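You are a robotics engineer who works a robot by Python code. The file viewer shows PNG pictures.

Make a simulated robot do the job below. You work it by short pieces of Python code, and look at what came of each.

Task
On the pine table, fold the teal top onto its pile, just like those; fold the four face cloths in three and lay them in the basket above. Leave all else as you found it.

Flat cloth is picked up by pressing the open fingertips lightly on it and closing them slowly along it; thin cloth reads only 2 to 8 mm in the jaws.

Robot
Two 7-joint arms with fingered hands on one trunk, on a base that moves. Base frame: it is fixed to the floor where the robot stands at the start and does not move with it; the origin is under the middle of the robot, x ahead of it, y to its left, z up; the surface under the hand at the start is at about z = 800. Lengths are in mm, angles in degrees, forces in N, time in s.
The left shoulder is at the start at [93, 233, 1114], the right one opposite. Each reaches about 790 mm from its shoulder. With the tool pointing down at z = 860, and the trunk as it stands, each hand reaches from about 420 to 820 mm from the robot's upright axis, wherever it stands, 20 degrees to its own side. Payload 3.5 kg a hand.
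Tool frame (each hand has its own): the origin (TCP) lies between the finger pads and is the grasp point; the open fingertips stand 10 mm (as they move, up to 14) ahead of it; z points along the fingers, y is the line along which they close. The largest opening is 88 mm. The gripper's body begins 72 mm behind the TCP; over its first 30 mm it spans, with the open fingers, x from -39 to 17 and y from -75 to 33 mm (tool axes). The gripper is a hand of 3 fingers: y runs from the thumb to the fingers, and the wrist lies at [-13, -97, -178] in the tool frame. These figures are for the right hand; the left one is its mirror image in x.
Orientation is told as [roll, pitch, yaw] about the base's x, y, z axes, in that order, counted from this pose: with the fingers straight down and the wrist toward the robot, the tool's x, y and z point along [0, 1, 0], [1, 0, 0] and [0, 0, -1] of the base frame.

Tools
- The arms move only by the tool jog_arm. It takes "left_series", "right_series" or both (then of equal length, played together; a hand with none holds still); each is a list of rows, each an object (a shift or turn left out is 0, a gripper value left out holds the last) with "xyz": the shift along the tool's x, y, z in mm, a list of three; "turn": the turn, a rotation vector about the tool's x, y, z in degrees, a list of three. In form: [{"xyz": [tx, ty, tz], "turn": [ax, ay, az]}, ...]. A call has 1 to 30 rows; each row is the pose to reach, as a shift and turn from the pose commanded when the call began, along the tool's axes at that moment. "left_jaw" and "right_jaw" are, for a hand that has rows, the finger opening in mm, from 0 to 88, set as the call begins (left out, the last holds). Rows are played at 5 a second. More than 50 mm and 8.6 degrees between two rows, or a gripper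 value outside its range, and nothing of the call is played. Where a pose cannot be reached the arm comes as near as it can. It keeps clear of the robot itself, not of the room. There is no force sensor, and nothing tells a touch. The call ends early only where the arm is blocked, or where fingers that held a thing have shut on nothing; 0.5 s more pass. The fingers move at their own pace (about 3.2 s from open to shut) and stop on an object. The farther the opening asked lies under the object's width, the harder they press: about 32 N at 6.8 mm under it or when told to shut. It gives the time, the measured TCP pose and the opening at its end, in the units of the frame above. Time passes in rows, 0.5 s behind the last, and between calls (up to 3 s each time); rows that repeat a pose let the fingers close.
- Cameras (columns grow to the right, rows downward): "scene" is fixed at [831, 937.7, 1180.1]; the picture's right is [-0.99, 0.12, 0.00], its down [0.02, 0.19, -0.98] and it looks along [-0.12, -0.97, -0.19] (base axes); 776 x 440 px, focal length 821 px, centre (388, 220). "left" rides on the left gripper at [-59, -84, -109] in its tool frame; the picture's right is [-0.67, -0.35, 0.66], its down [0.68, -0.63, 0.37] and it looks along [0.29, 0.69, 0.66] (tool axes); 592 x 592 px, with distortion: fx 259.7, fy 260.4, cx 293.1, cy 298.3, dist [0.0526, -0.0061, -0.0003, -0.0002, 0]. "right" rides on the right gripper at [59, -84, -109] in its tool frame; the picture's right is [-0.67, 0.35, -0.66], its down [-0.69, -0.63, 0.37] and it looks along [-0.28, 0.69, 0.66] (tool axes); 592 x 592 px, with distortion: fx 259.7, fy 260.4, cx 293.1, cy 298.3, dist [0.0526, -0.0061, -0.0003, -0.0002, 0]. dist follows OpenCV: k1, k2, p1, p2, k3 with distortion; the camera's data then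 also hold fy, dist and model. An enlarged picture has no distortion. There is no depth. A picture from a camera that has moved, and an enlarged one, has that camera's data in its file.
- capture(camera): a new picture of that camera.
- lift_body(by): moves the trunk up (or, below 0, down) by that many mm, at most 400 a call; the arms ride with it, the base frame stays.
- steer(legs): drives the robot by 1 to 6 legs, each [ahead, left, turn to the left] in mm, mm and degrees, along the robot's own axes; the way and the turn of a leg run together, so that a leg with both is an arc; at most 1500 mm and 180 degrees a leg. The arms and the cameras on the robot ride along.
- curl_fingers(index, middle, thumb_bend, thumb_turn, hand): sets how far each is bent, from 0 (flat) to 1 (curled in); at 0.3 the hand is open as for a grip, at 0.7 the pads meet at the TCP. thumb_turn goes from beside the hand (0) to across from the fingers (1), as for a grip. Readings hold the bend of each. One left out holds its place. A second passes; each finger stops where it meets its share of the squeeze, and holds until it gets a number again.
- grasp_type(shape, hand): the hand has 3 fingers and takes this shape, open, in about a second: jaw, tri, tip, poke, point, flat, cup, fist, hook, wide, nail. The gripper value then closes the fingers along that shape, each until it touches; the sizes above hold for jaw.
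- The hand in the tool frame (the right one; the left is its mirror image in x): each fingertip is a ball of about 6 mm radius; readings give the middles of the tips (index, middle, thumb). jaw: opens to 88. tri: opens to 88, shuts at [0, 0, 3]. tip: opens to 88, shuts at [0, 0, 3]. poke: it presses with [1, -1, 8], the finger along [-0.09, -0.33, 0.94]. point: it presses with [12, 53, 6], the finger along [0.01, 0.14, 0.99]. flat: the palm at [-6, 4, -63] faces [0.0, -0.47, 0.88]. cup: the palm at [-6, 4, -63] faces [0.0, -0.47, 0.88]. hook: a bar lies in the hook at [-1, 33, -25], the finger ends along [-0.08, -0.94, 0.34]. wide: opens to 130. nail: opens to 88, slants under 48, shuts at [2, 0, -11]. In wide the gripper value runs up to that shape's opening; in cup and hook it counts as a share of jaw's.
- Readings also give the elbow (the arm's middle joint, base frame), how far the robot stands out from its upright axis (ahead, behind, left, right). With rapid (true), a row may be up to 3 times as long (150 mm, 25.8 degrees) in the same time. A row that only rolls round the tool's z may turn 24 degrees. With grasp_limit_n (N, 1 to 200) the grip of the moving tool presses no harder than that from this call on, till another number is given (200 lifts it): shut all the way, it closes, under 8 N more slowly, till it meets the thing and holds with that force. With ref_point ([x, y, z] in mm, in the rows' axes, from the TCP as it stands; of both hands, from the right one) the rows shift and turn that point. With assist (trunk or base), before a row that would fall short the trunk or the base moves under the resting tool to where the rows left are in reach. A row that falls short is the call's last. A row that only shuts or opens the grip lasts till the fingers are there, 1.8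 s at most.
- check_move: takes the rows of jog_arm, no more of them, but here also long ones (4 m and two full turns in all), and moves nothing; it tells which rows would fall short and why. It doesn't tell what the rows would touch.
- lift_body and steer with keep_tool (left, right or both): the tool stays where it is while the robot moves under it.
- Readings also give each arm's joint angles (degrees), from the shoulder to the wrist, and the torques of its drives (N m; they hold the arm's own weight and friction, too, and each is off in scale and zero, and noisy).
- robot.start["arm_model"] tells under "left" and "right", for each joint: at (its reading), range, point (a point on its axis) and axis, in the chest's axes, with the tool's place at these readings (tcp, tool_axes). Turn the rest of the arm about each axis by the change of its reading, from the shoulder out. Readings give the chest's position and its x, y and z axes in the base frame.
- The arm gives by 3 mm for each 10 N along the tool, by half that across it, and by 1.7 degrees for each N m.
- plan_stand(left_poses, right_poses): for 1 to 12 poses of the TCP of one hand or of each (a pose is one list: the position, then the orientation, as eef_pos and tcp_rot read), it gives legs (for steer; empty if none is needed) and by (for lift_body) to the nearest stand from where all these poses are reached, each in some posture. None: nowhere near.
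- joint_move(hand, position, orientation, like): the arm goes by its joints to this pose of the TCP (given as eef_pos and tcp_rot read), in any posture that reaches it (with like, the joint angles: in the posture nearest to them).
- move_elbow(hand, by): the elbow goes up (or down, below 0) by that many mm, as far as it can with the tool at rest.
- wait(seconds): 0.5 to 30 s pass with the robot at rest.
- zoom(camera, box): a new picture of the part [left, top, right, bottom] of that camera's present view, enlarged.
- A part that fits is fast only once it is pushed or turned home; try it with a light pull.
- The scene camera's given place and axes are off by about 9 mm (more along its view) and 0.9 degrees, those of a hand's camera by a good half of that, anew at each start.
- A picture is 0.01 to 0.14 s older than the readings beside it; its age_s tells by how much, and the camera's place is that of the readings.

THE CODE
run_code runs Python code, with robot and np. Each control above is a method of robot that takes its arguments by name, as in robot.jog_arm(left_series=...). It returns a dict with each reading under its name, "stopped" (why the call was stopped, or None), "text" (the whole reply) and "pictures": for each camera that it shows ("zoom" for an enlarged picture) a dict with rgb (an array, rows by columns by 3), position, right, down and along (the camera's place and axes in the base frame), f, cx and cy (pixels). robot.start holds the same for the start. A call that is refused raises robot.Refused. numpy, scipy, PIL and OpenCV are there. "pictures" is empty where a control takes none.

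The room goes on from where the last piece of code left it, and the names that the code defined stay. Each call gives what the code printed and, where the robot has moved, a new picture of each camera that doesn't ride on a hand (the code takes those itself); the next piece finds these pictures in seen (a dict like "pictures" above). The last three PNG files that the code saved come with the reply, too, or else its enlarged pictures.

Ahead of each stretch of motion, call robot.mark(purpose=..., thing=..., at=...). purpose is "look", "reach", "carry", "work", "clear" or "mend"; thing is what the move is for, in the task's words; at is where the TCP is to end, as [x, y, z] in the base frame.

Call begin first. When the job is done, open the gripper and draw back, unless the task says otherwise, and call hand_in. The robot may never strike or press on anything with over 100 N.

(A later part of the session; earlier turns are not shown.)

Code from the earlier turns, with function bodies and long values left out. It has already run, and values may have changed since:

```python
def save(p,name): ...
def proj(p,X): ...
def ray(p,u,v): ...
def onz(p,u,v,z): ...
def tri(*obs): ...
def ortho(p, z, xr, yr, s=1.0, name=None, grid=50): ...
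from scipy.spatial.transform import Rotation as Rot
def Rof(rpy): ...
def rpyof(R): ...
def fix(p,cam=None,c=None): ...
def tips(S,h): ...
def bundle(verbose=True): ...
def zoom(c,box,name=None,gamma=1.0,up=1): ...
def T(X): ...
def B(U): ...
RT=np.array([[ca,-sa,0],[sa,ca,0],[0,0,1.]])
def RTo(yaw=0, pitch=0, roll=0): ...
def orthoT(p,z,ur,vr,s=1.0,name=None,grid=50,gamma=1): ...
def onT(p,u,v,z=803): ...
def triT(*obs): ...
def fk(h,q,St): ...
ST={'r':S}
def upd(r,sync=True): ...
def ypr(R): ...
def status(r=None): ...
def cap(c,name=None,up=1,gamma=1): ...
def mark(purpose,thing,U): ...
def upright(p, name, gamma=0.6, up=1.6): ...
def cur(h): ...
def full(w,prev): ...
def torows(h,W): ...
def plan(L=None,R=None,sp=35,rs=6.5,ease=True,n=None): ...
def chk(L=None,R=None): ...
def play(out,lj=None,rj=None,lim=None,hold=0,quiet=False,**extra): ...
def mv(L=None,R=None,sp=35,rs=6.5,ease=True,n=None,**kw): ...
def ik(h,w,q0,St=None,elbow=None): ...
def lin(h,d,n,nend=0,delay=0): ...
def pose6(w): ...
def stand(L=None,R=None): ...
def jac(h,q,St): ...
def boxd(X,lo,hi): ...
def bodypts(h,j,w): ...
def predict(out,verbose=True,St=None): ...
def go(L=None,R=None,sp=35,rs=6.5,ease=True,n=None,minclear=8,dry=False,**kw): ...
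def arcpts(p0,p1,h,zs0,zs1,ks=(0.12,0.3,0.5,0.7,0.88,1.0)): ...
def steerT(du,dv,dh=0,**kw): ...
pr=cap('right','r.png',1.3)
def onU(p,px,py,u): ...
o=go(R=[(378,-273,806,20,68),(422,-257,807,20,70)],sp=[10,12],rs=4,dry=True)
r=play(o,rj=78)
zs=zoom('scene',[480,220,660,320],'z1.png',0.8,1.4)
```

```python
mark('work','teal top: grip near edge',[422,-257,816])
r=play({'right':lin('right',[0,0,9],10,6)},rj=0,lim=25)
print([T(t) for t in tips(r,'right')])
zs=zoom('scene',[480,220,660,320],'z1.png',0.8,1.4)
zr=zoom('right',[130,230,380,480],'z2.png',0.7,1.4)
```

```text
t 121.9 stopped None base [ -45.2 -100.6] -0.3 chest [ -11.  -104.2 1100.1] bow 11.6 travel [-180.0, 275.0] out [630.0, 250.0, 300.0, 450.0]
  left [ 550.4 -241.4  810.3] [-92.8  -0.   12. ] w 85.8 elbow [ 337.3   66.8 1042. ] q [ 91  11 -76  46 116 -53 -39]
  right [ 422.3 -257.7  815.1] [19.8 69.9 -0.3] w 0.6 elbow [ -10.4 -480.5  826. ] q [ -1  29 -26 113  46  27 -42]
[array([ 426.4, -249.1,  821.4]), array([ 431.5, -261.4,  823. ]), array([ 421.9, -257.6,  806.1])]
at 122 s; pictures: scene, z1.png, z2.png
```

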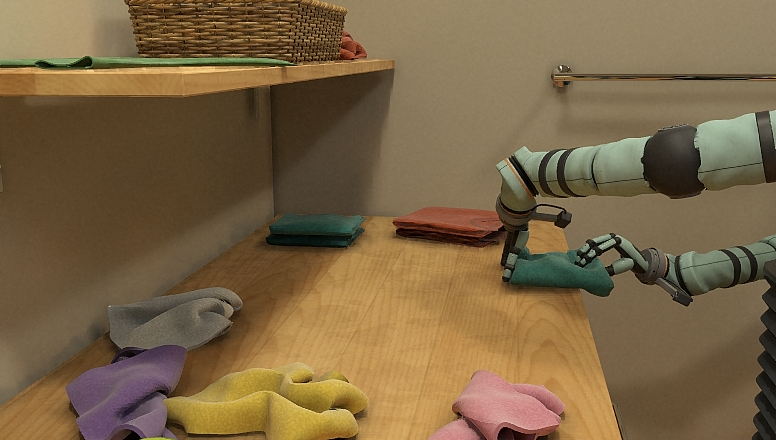

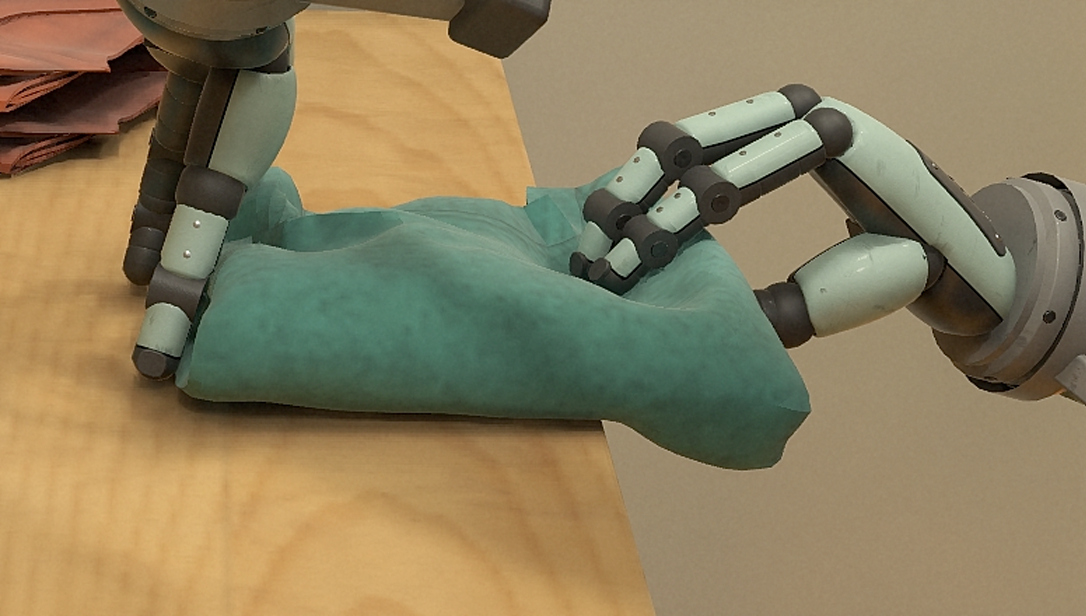

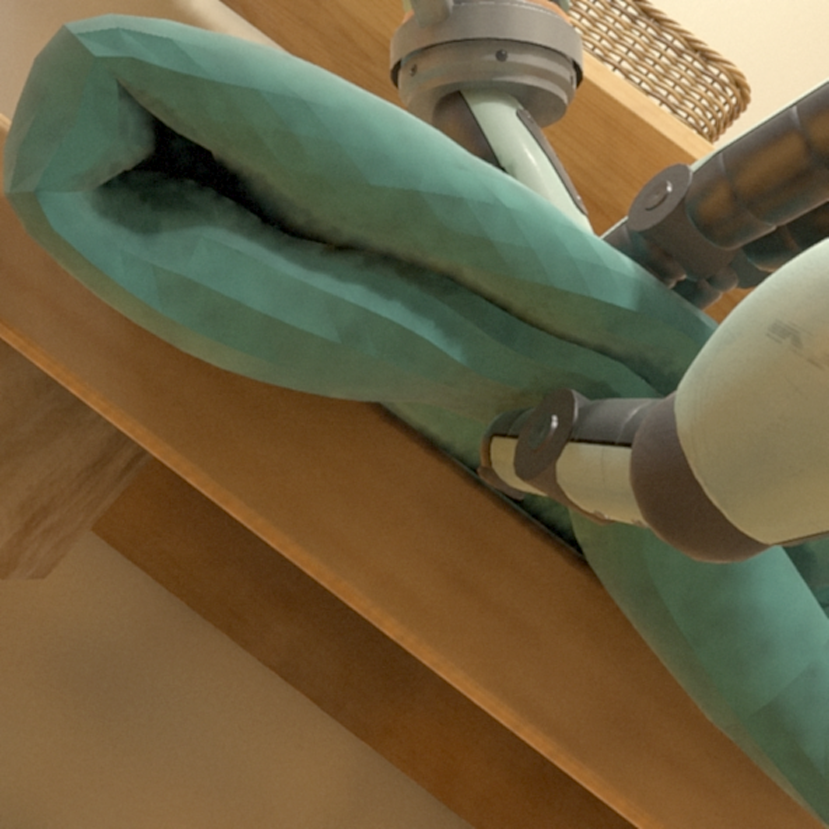

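```python
Rg=RTo(20,70,0)
def rotgrip(Rg,dp,dyaw,axyaw):
    ax=RT@np.array([-np.sin(np.radians(axyaw)),np.cos(np.radians(axyaw)),0])
    R=Rot.from_euler('z',dyaw,degrees=True).as_matrix()@Rot.from_rotvec(-ax*np.radians(dp)).as_matrix()@Rg
    return tuple(ypr(R))
for dp in (0,-10,-20,-28): print(dp,rotgrip(Rg,dp,-6.5,8))
mark('clear','left hand off the teal top',[480,0,940])
go(L=[(572,-240,830,-91,0,10),(572,-200,900,-75,0,4),(500,-20,940,-25,0,0)],sp=[18,35,42],lj=60,quiet=True)
mark('carry','teal top: lift',[515,-290,1000])
o=go(R=[(440,-258,860)+rotgrip(Rg,-6,-1,8),(485,-266,935)+rotgrip(Rg,-16,-4,8),(515,-290,1000)+rotgrip(Rg,-22,-6.5,8)],sp=20,dry=True)
```

```text
0 (np.float64(13.5), np.float64(70.0), np.float64(0.0))
-10 (np.float64(9.7), np.float64(60.1), np.float64(4.2))
-20 (np.float64(7.9), np.float64(50.2), np.float64(6.4))
-28 (np.float64(7.0), np.float64(42.3), np.float64(7.6))
left clear {'table': 59} end elbow [ 296.  274. 1214.] q [ 115   60 -101  111   83  -54   78] lim 26 err 0
right clear {'table': 68} end elbow [ 156. -269.  827.] q [ 34 -13  19 131  40 -81   3] lim 8 err 0
at 127 s; pictures: scene
```

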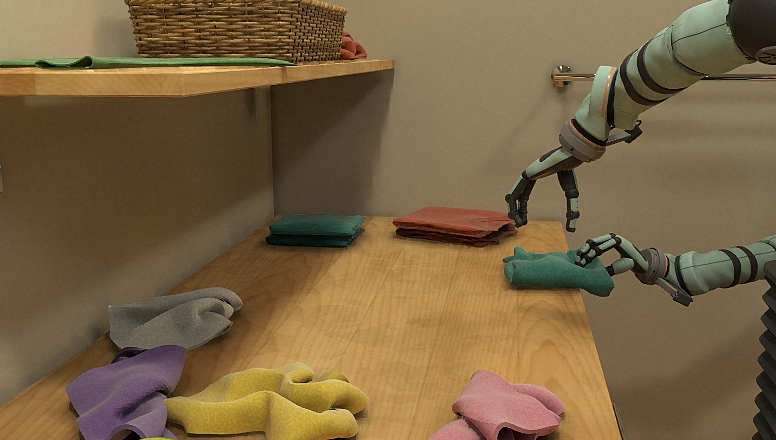

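```python
o=go(R=[(445,-260,860)+rotgrip(Rg,-6,-1,8),(500,-275,935)+rotgrip(Rg,-16,-4,8),(560,-320,1000)+rotgrip(Rg,-22,-6.5,8)],sp=20,dry=True)
r=play(o)
zs=zoom('scene',[420,120,680,300],'z1.png',0.8,1.4)
pl=cap('left','l.png',1.3);pr=cap('right','r.png',1.3)
```

```text
right clear {'table': 66} end elbow [ 188. -308.  835.] q [ 39  -4  23 121  43 -77   2] lim 11 err 0
t 130.5 stopped None base [ -45.2 -100.6] -0.3 chest [ -10.2 -103.4 1100. ] bow 11.6 travel [-180.0, 275.0] out [630.0, 250.0, 450.0, 370.0]
  left [500.2 -20.1 939.4] [-25.2  -0.1  -0. ] w 61.8 elbow [ 294.7  277.  1213. ] q [ 114   60 -100  112   84  -55   79]
  right [ 561.2 -320.3  999.5] [ 7.5 48.5  6.6] w 0.0 elbow [ 175.1 -415.6  836. ] q [ 33  17   8 121  39 -66  23]
at 131 s; pictures: scene, z1.png, l.png, r.png
```

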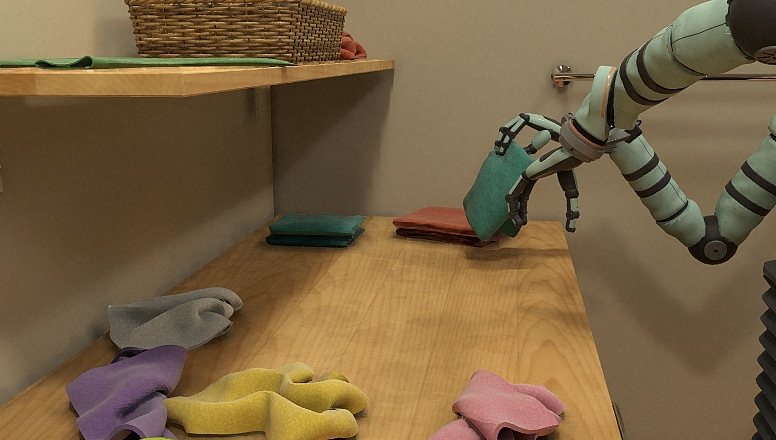

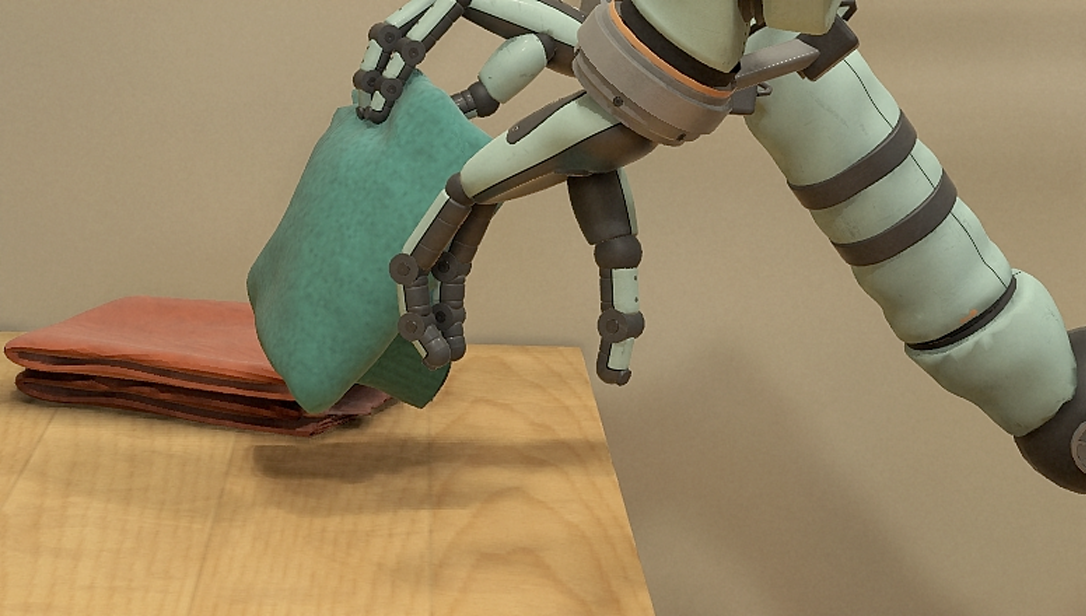

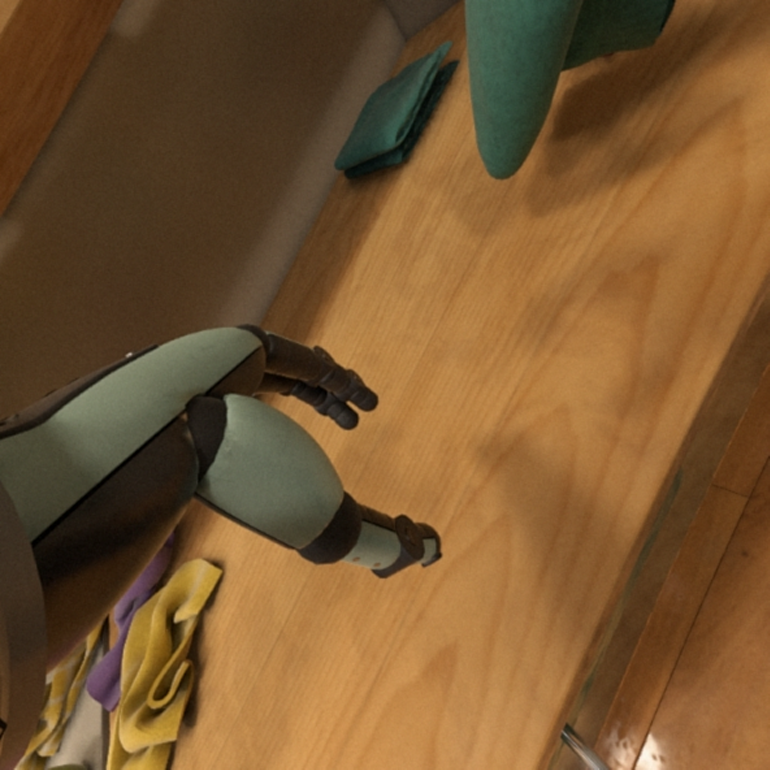

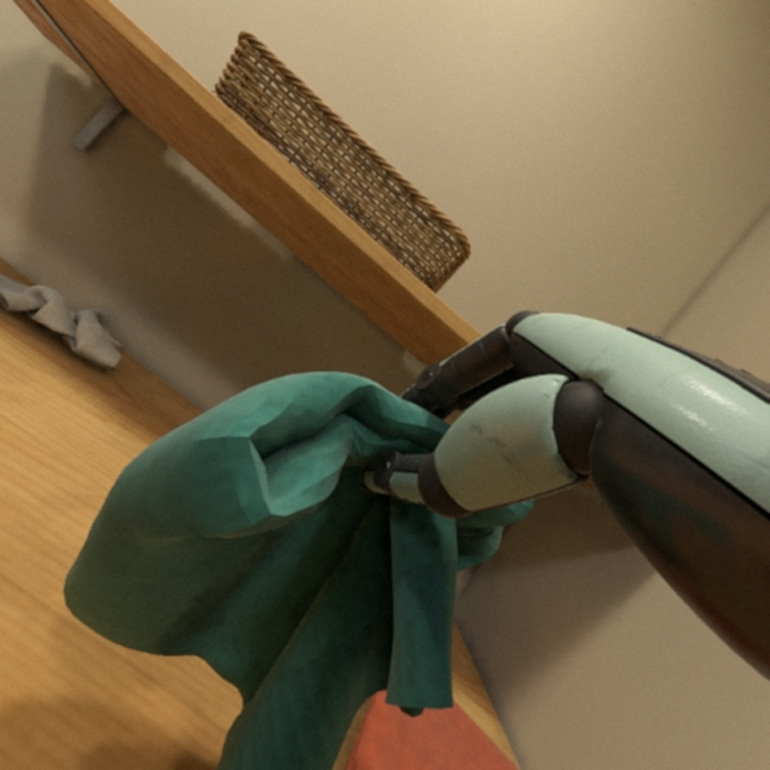

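```python
mark('carry','teal top: to its pile',[777,-335,1000])
r=robot.move_elbow(hand='right',by=100);upd(r);status()
r=steerT(214,-14,0.3)
zs=zoom('scene',[270,110,490,270],'z1.png',0.7,1.4)
pl=cap('left','l.png',1.3);pr=cap('right','r.png',1.3)
```

```text
t 132.9 stopped None base [ -45.2 -100.5] -0.3 chest [ -10.4 -103.6 1100.2] bow 11.6 travel [-180.0, 275.0] out [630.0, 250.0, 450.0, 540.0]
  left [500.1 -20.1 939. ] [-25.2  -0.1  -0. ] w 61.8 elbow [ 294.7  277.  1213. ] q [ 114   60 -100  112   84  -55   79]
  right [ 561.  -320.6  999.5] [ 7.7 48.1  6.6] w 0.0 elbow [ 174.7 -562.9  941. ] q [ 36  54 -17 121  24 -53  67]
t 134.6 stopped None base [ 169.8 -116.3] -0.2 chest [ 211.1 -117.2 1100. ] bow 11.9 travel [-180.0, 275.0] out [630.0, 250.0, 450.0, 540.0]
  left [717.8 -31.1 938. ] [-24.9  -0.2   0. ] w 61.8 elbow [ 506.9  266.2 1214. ] q [ 114   61 -100  113   83  -56   79]
  right [ 780.  -331.2  997.9] [ 8.1 47.9  6.7] w 0.0 elbow [ 390.6 -575.7  941.1] q [ 36  54 -16 122  25 -53  67]
at 136 s; pictures: scene, z1.png, l.png, r.png
```

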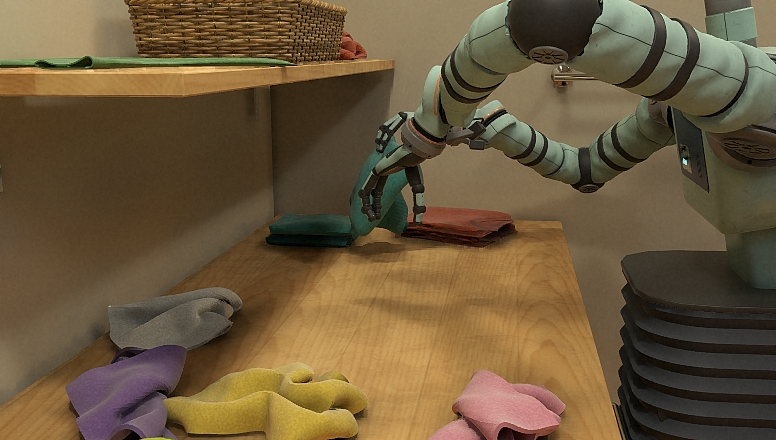

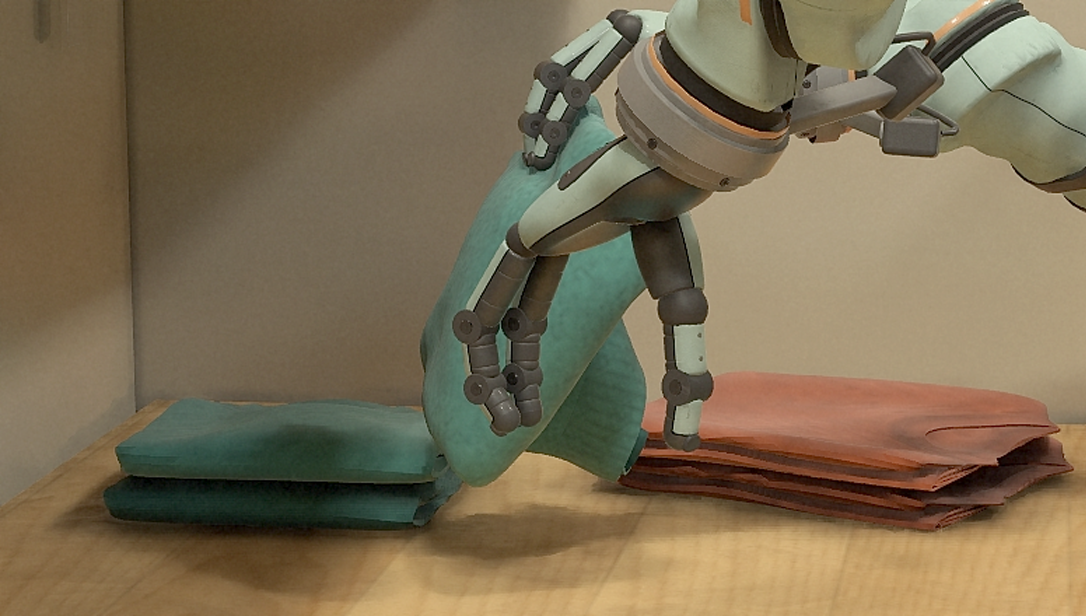

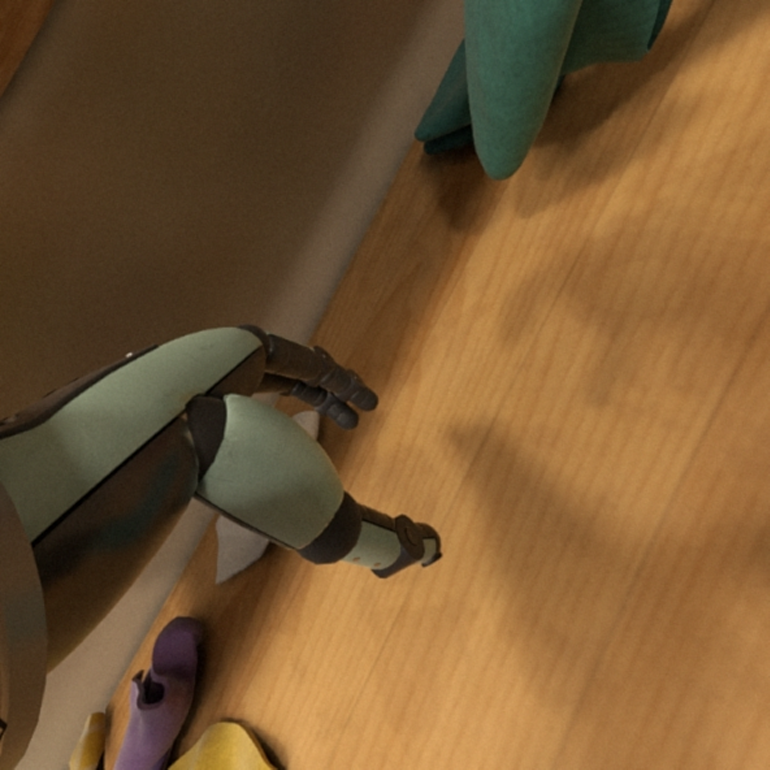

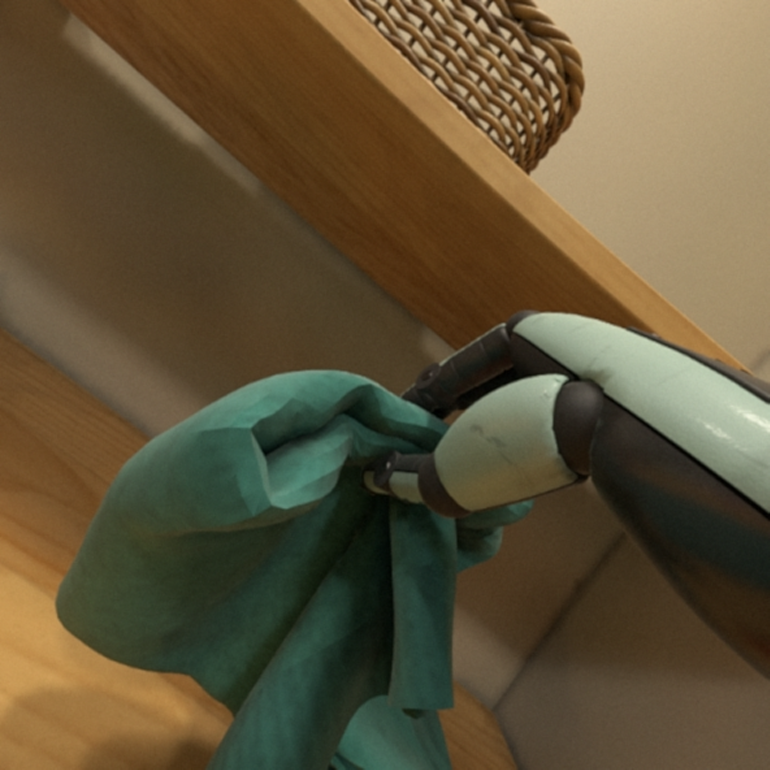

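```python
print('hem far corner',triT((zs,628/1.4,480/1.4),(pl,650/1.3,47/1.3)))
print('fold far corner',triT((zs,478/1.4,484/1.4),(pl,503/1.3,178/1.3)))
print('fold far corner',triT((zs,478/1.4,484/1.4),(pr,58/1.3,610/1.3)))
z2=zoom('right',[30,270,430,592],'z2.png',0.6,1.7)
z3=zoom('left',[330,0,550,150],'z3.png',0.6,1.5)
```

```text
hem far corner (array([ 753. , -367.9,  838.4]), [4.4, 4.4])
fold far corner (array([ 806.6, -258.6,  858.7]), [3.2, 3.2])
fold far corner (array([ 804.3, -266.4,  852.7]), [2.4, 2.4])
at 139 s; pictures: z2.png, z3.png
```

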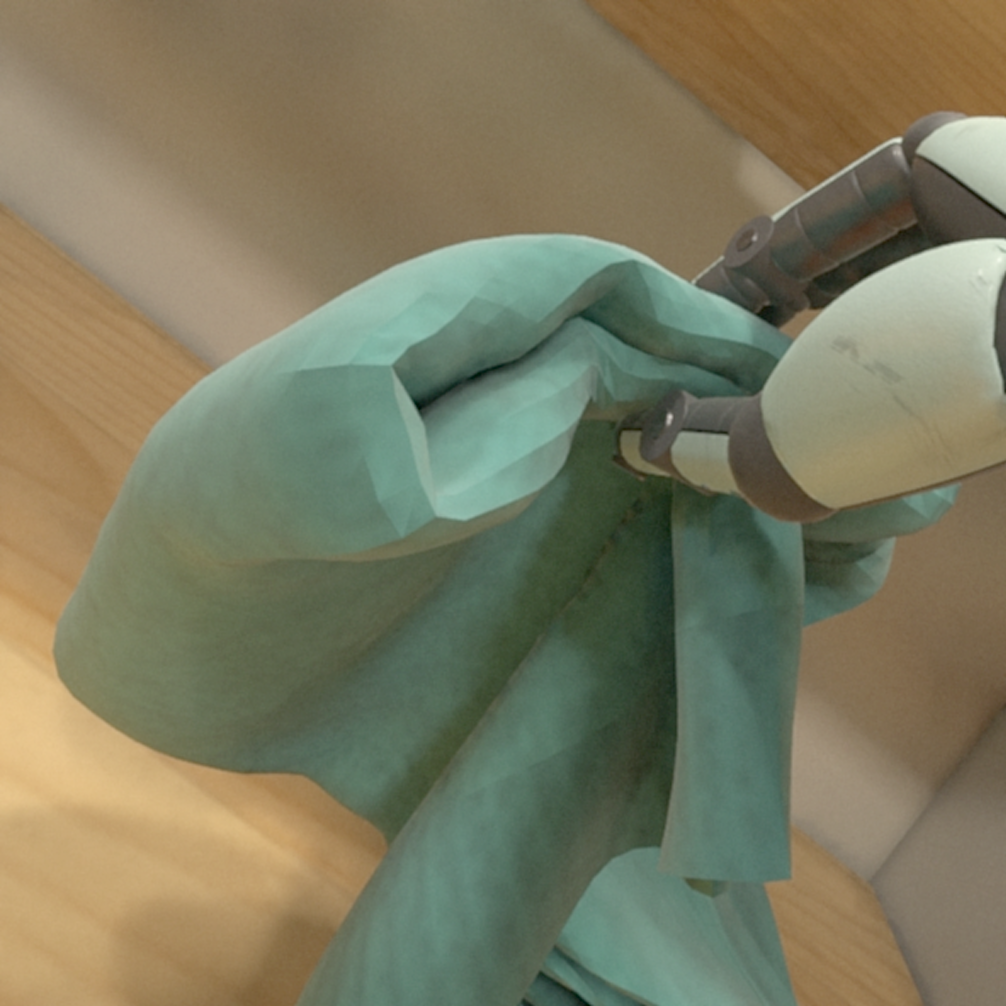

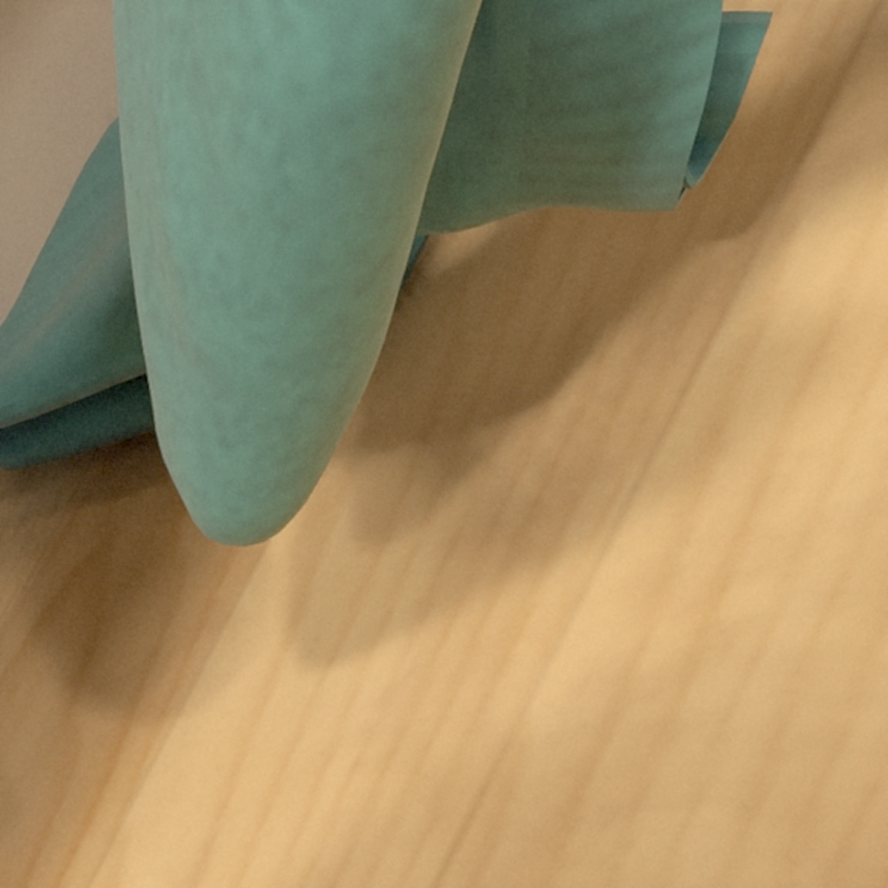

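```python
mark('mend','teal top: draw it out flat on the table',[655,-200,848])
oR=tuple(cur('right')[3:])
o=go(R=[(788,-348,962)+oR,(738,-315,915)+oR,(692,-258,875)+oR,(655,-200,848)+oR],L=[(700,0,955,-25),(670,50,975,-25),(650,80,990,-25),(640,90,1000,-25)],sp=16,dry=True)
r=play(o)
zs=zoom('scene',[330,170,550,320],'z1.png',0.7,1.4)
pl=cap('left','l.png',1.3);pr=cap('right','r.png',1.3)
```

```text
left clear {} end elbow [ 390.  370. 1227.] q [ 121   92 -100  131   97  -58   62] lim 12 err 0
right clear {'wall': 67, 'rail': 111, 'shelf': 88, 'table': 20} end elbow [ 270. -450.  806.] q [ 10  22 -33 128 -21 -49  64] lim 15 err 0
t 144.4 stopped None base [ 169.8 -116.3] -0.2 chest [ 204.2 -115.7 1100.1] bow 11.6 travel [-180.0, 275.0] out [530.0, 250.0, 560.0, 400.0]
  left [ 637.7   91.6 1000.9] [-24.9  -0.1   0. ] w 61.8 elbow [ 383.   371.4 1226. ] q [119  92 -99 131  98 -59  61]
  right [ 652.4 -199.6  849.1] [ 8.2 48.1  6.5] w 0.0 elbow [ 265.3 -450.2  806. ] q [ 10  22 -33 128 -21 -50  64]
at 145 s; pictures: scene, z1.png, l.png, r.png
```

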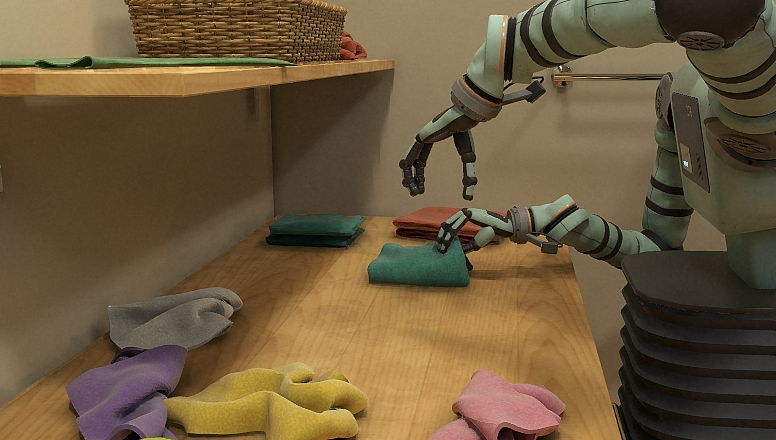

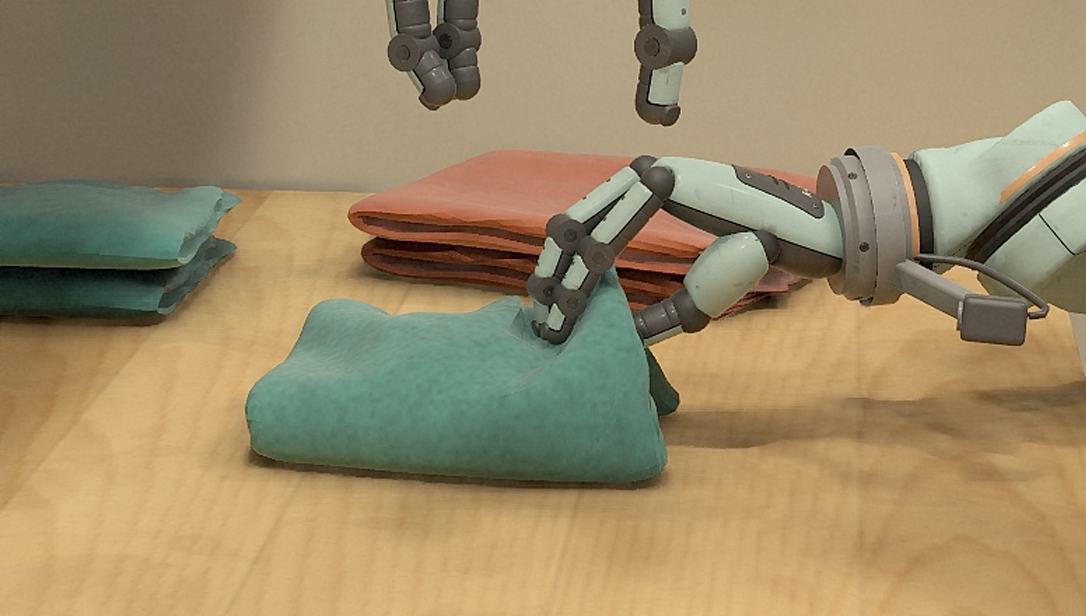

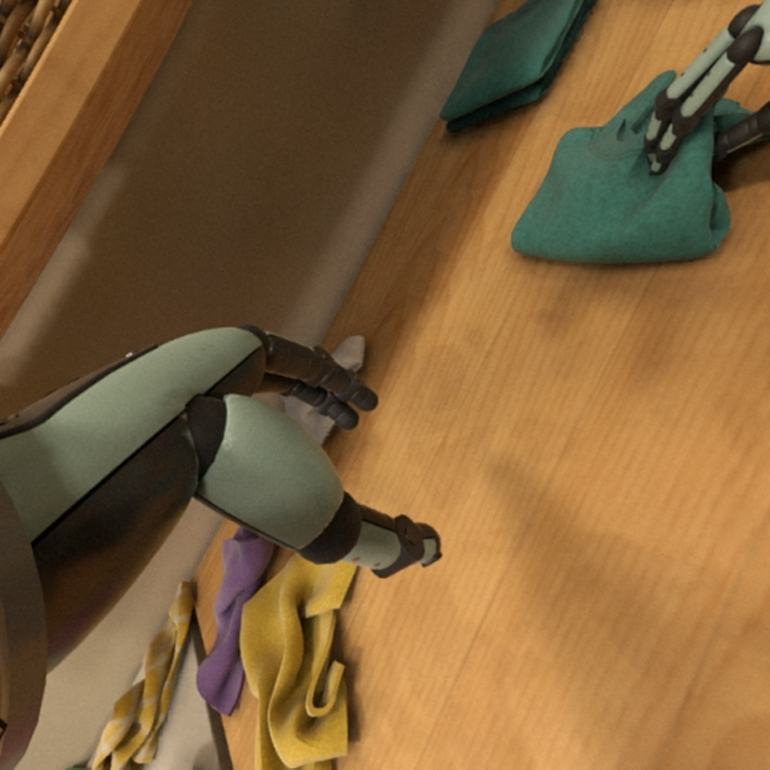

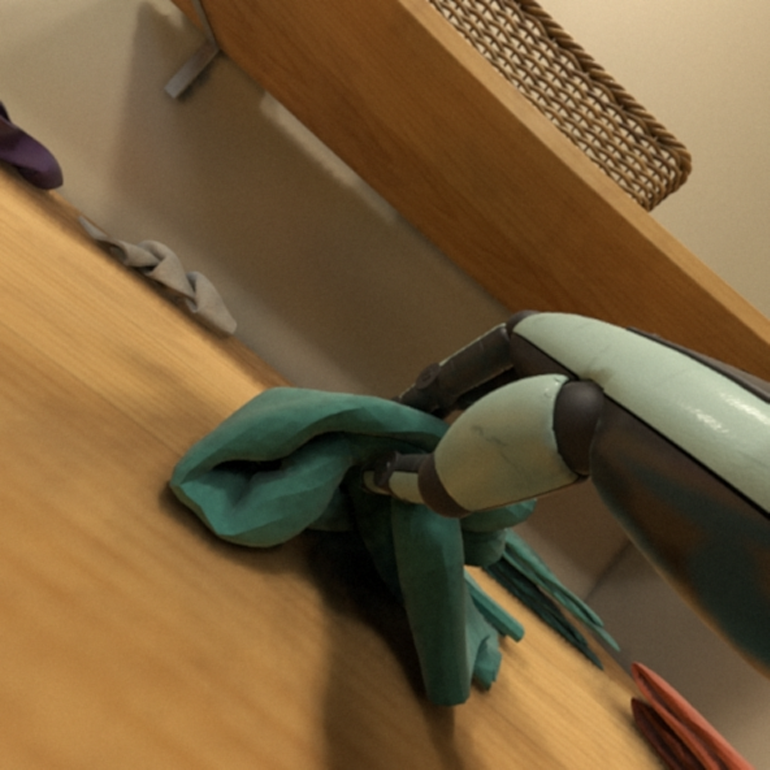

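```python
mark('mend','teal top: drag to the table edge',[420,-200,822])
o=go(R=[(652,-197,832)+rotgrip(Rg,-30,-6.5,8)],sp=8,quiet=True)
r=steerT(-232,0,0)
zs=zoom('scene',[480,220,660,320],'z1.png',0.8,1.4)
pl=cap('left','l.png',1.3);pr=cap('right','r.png',1.3)
```

```text
right clear {'table': 21} end elbow [ 277. -445.  806.] q [ 13  21 -33 127 -10 -58  62] lim 16 err 0
t 149.1 stopped None base [ -64.1 -116.1] -0.2 chest [ -31.9 -116.3 1100. ] bow 11.6 travel [-180.0, 275.0] out [530.0, 260.0, 560.0, 400.0]
  left [ 401.7   91.  1000.7] [-24.9  -0.1   0. ] w 61.8 elbow [ 147.   370.5 1226. ] q [119  92 -99 131  98 -59  61]
  right [ 413.9 -197.4  833.1] [ 6.8 40.7  7.5] w 0.0 elbow [  36.7 -443.9  805. ] q [ 12  20 -33 128 -11 -58  62]
at 149 s; pictures: scene, z1.png, l.png, r.png
```

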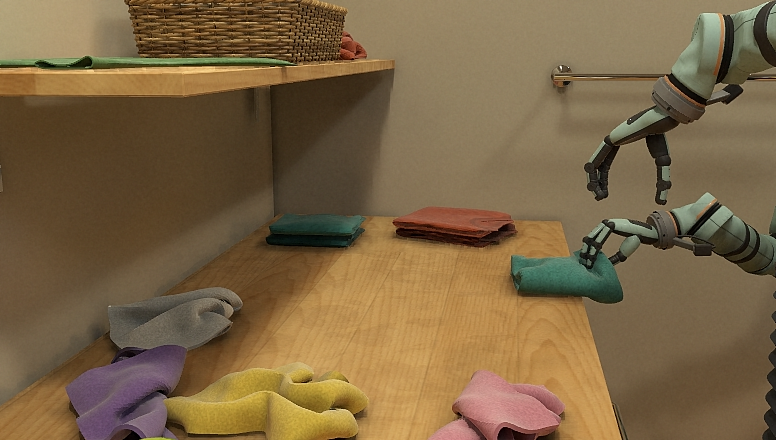

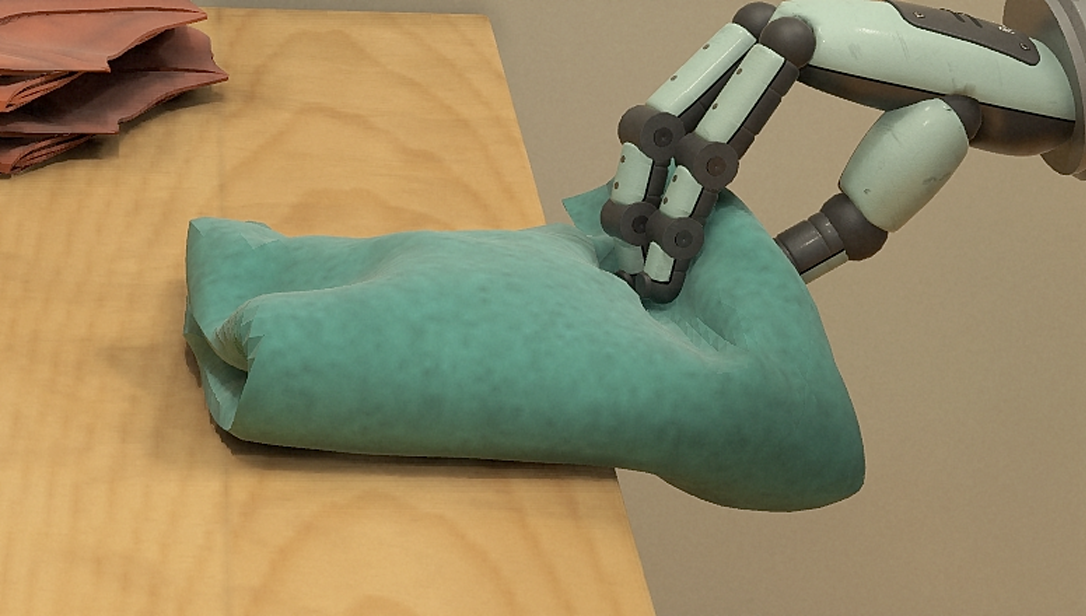

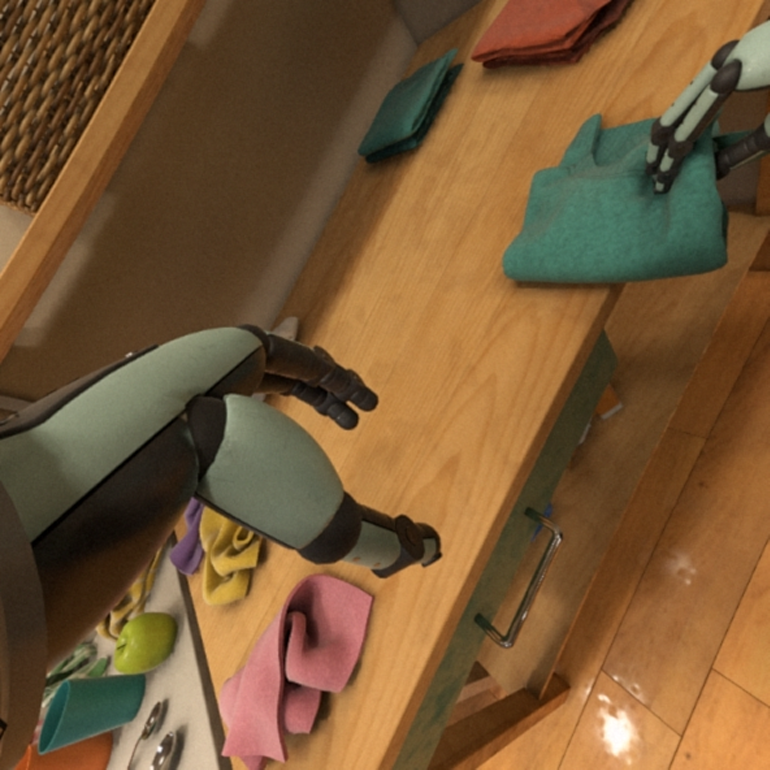

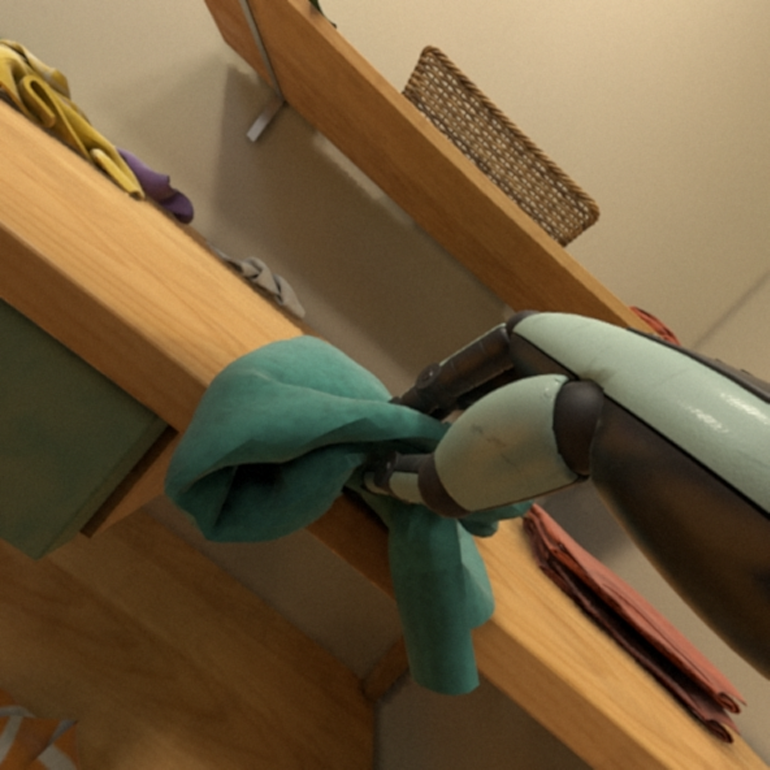

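```python
z3=zoom('left',[370,60,592,240],'z3.png',0.8,1.6)
orthoT(z3,812,(340,600),(-360,-80),3,'o1.png')
z2=zoom('right',[110,240,420,550],'z2.png',0.7,1.5)
```

```text
at 149 s; pictures: z3.png, o1.png, z2.png
```

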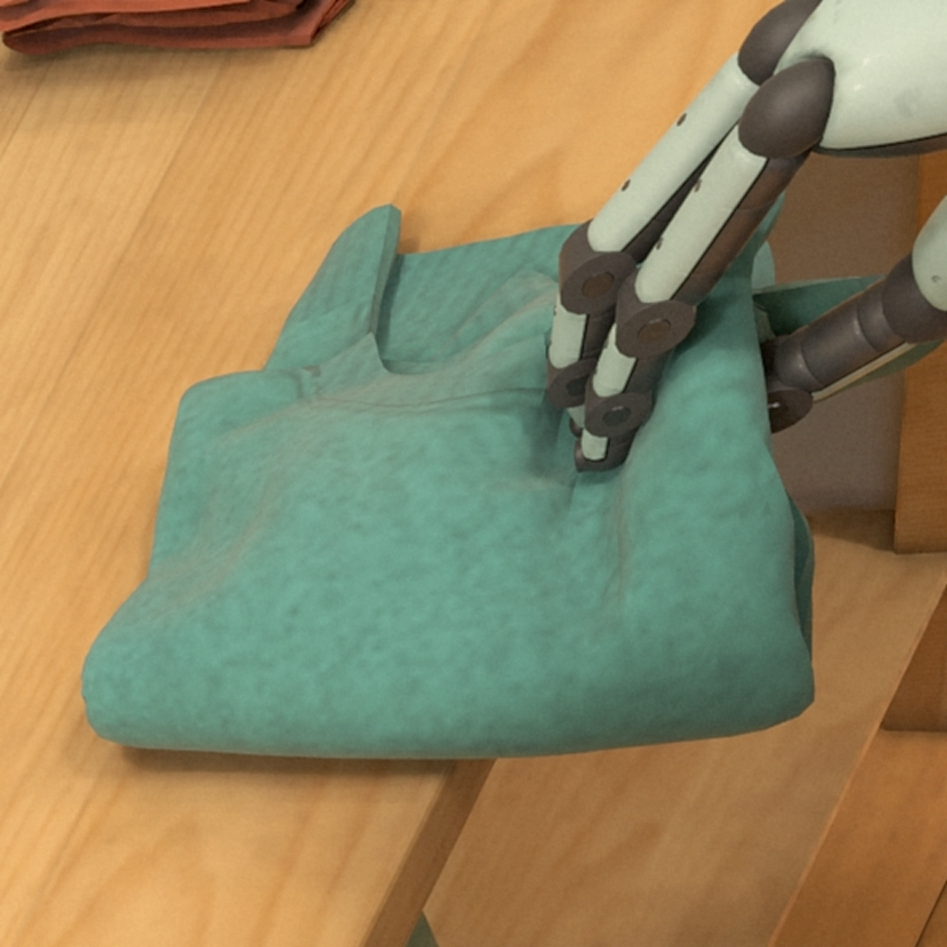

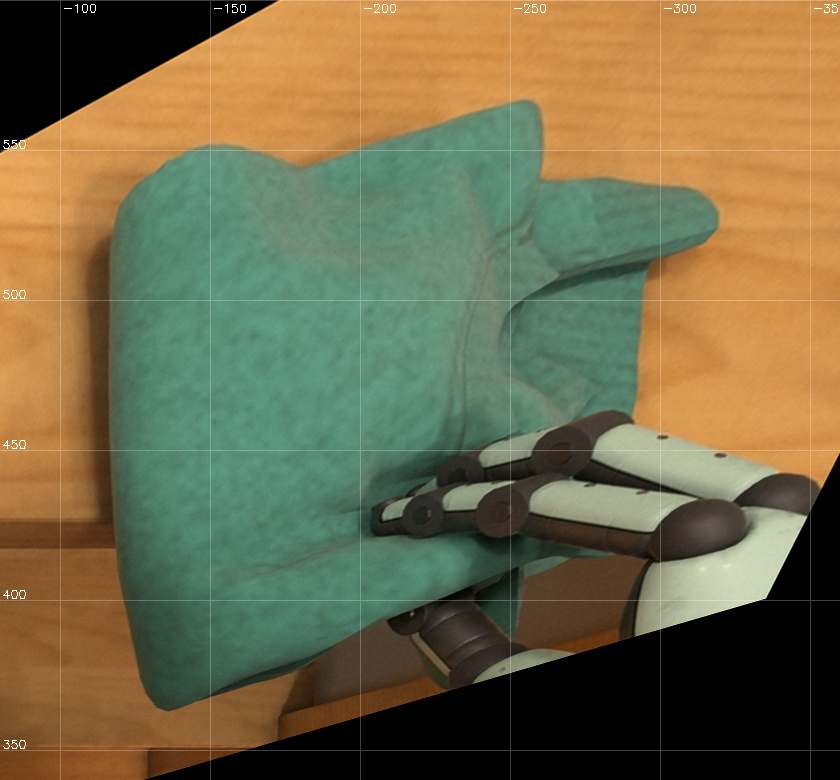

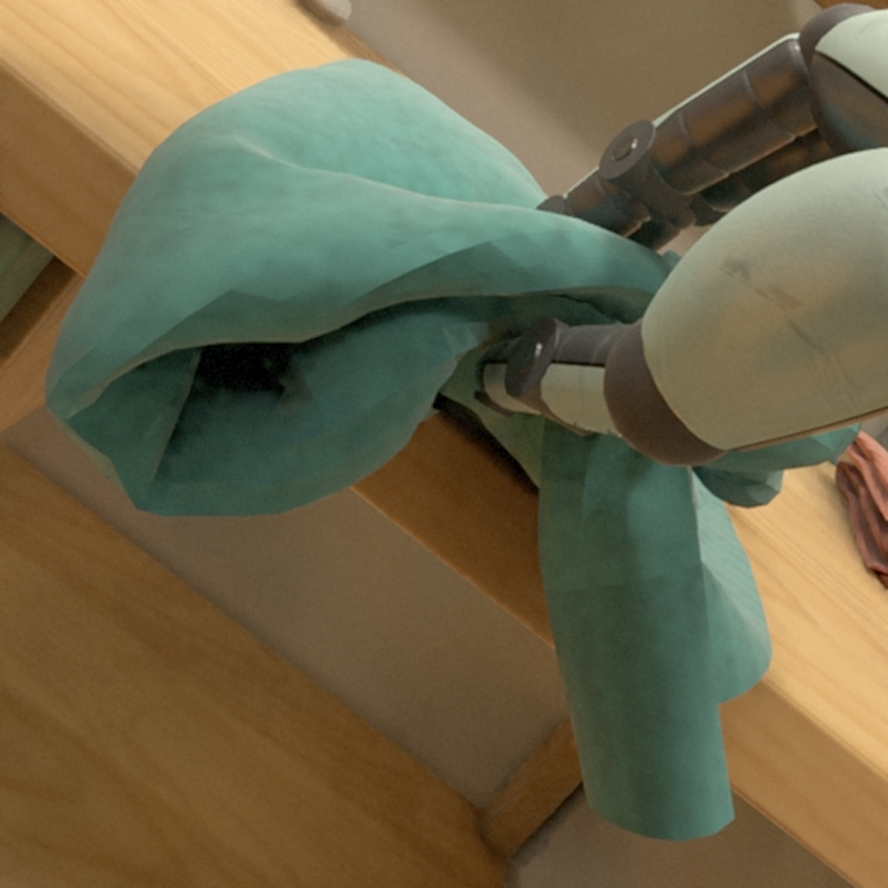

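```python
print('near hem corner',triT((z2,660/1.5,838/1.5),(z3,900/1.6,300/1.6)),'shoulder',triT((z2,858/1.5,428/1.5),(zs,565/1.4,200/1.4)),'fold near',triT((z2,50/1.5,410/1.5),(zs,862/1.4,485/1.4)))
mark('mend','teal top: regrip near the hem end',[419,-246,815])
go(R=[(418,-197,816)+rotgrip(Rg,-2,-6.5,8)],sp=8,rs=5,quiet=True)
r=play({'right':lin('right',[1,0,8],5)},rj=28)
print([T(t) for t in tips(r,'right')])
z2=zoom('right',[110,240,420,550],'z2.png',0.7,1.5)
zs=zoom('scene',[480,220,660,320],'z1.png',0.8,1.4)
```

```text
near hem corner (array([ 388.5, -268.3,  785.4]), [1.3, 1.3]) shoulder (array([ 437.3, -271.7,  847.4]), [9.7, 9.7]) fold near (array([ 368.4, -148.1,  793.5]), [0.4, 0.4])
right clear {'table': 72} end elbow [ -16. -412.  797.] q [   3   14  -30  109 -105  -26  122] lim 17 err 0
t 152.4 stopped None base [ -64. -116.] -0.2 chest [ -32.  -116.3 1099.9] bow 11.6 travel [-180.0, 275.0] out [530.0, 260.0, 560.0, 370.0]
  left [ 401.5   91.  1000.9] [-24.9  -0.    0. ] w 61.8 elbow [ 147.   370.5 1226. ] q [119  92 -99 131  98 -59  61]
  right [ 418.5 -197.5  823.9] [11.8 68.   1.8] w 24.9 elbow [ -13.6 -419.2  797. ] q [  3  15 -31 112 -99 -27 116]
[array([ 424.9, -191.1,  837.6]), array([ 429.2, -205.2,  838.6]), array([ 415.5, -196.9,  816.3])]
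at 153 s; pictures: scene, z2.png, z1.png
```

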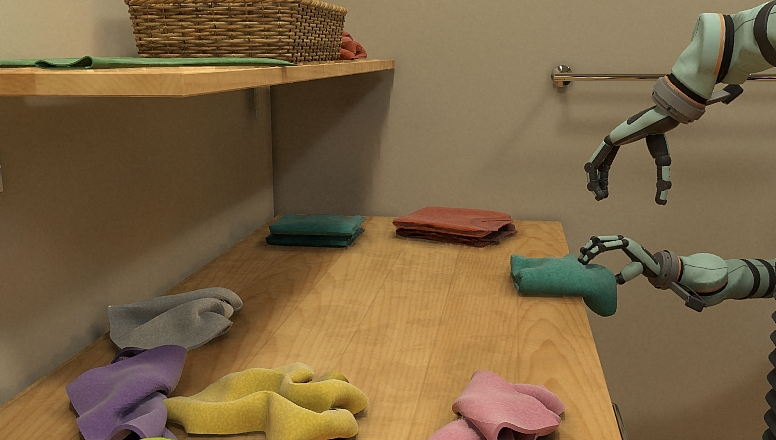

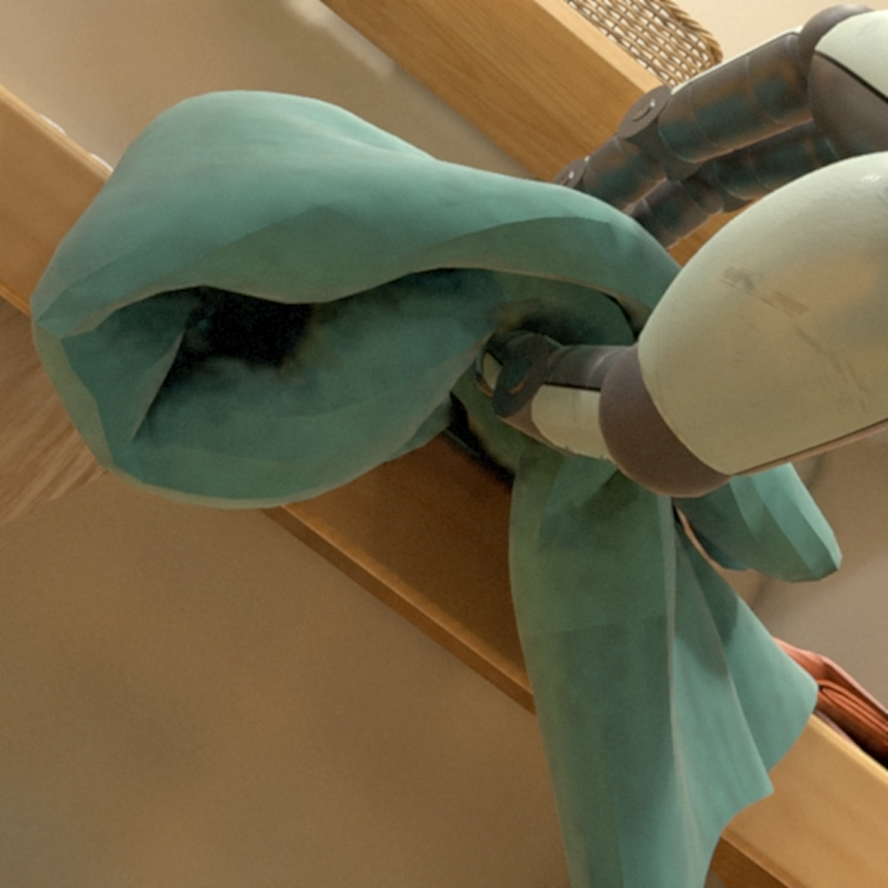

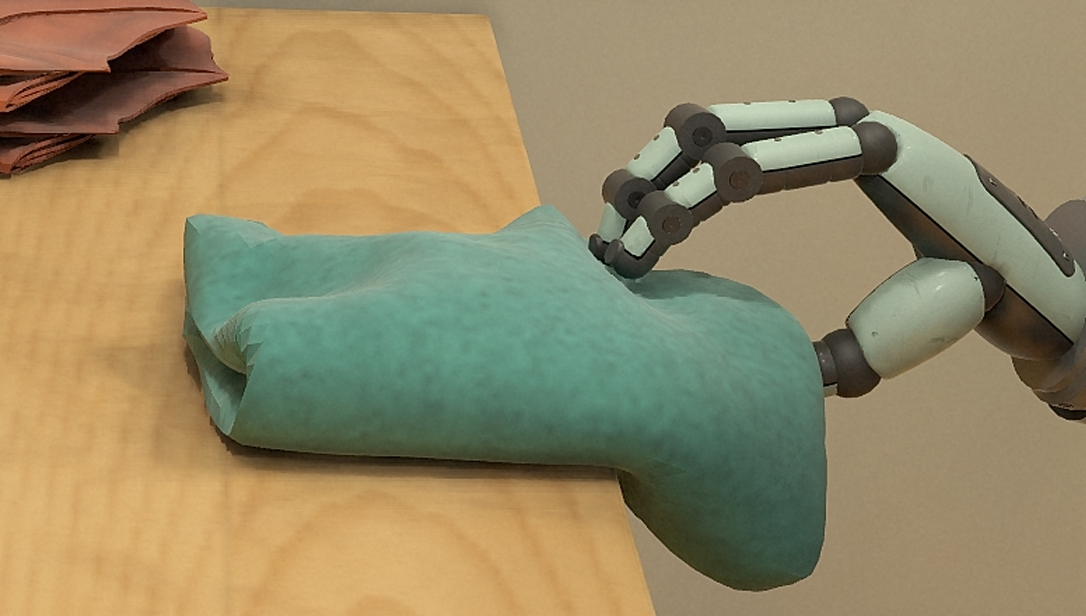

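```python
o=go(L=[(395,20,920,-30,30),(380,-70,835,-35,60),(380,-112,801,-36,70)],R=[(418,-198,824,20,68,1),(418,-199,823,28,68,0),(418,-199,823,33,68,0)],sp=28,dry=True)
print(o['left'].round()[::2])
```

```text
left clear {'table': 86} end elbow [205. 268. 906.] q [ 50  41 -91 106 -62 -78 149] lim 0 err 0
right clear {'table': 64} end elbow [  54. -519.  843.] q [  15   37  -40  110 -106  -27  148] lim 23 err 0
[[ 401.   83.  990.  -26.    4.    0.]
 [ 399.   60.  964.  -27.   14.    0.]
 [ 396.   30.  930.  -29.   26.    0.]
 [ 390.   -6.  893.  -32.   40.    0.]
 [ 382.  -46.  856.  -34.   53.    0.]
 [ 380.  -82.  825.  -35.   63.    0.]
 [ 380. -112.  801.  -36.   70.    0.]]
at 154 s; pictures: scene
```

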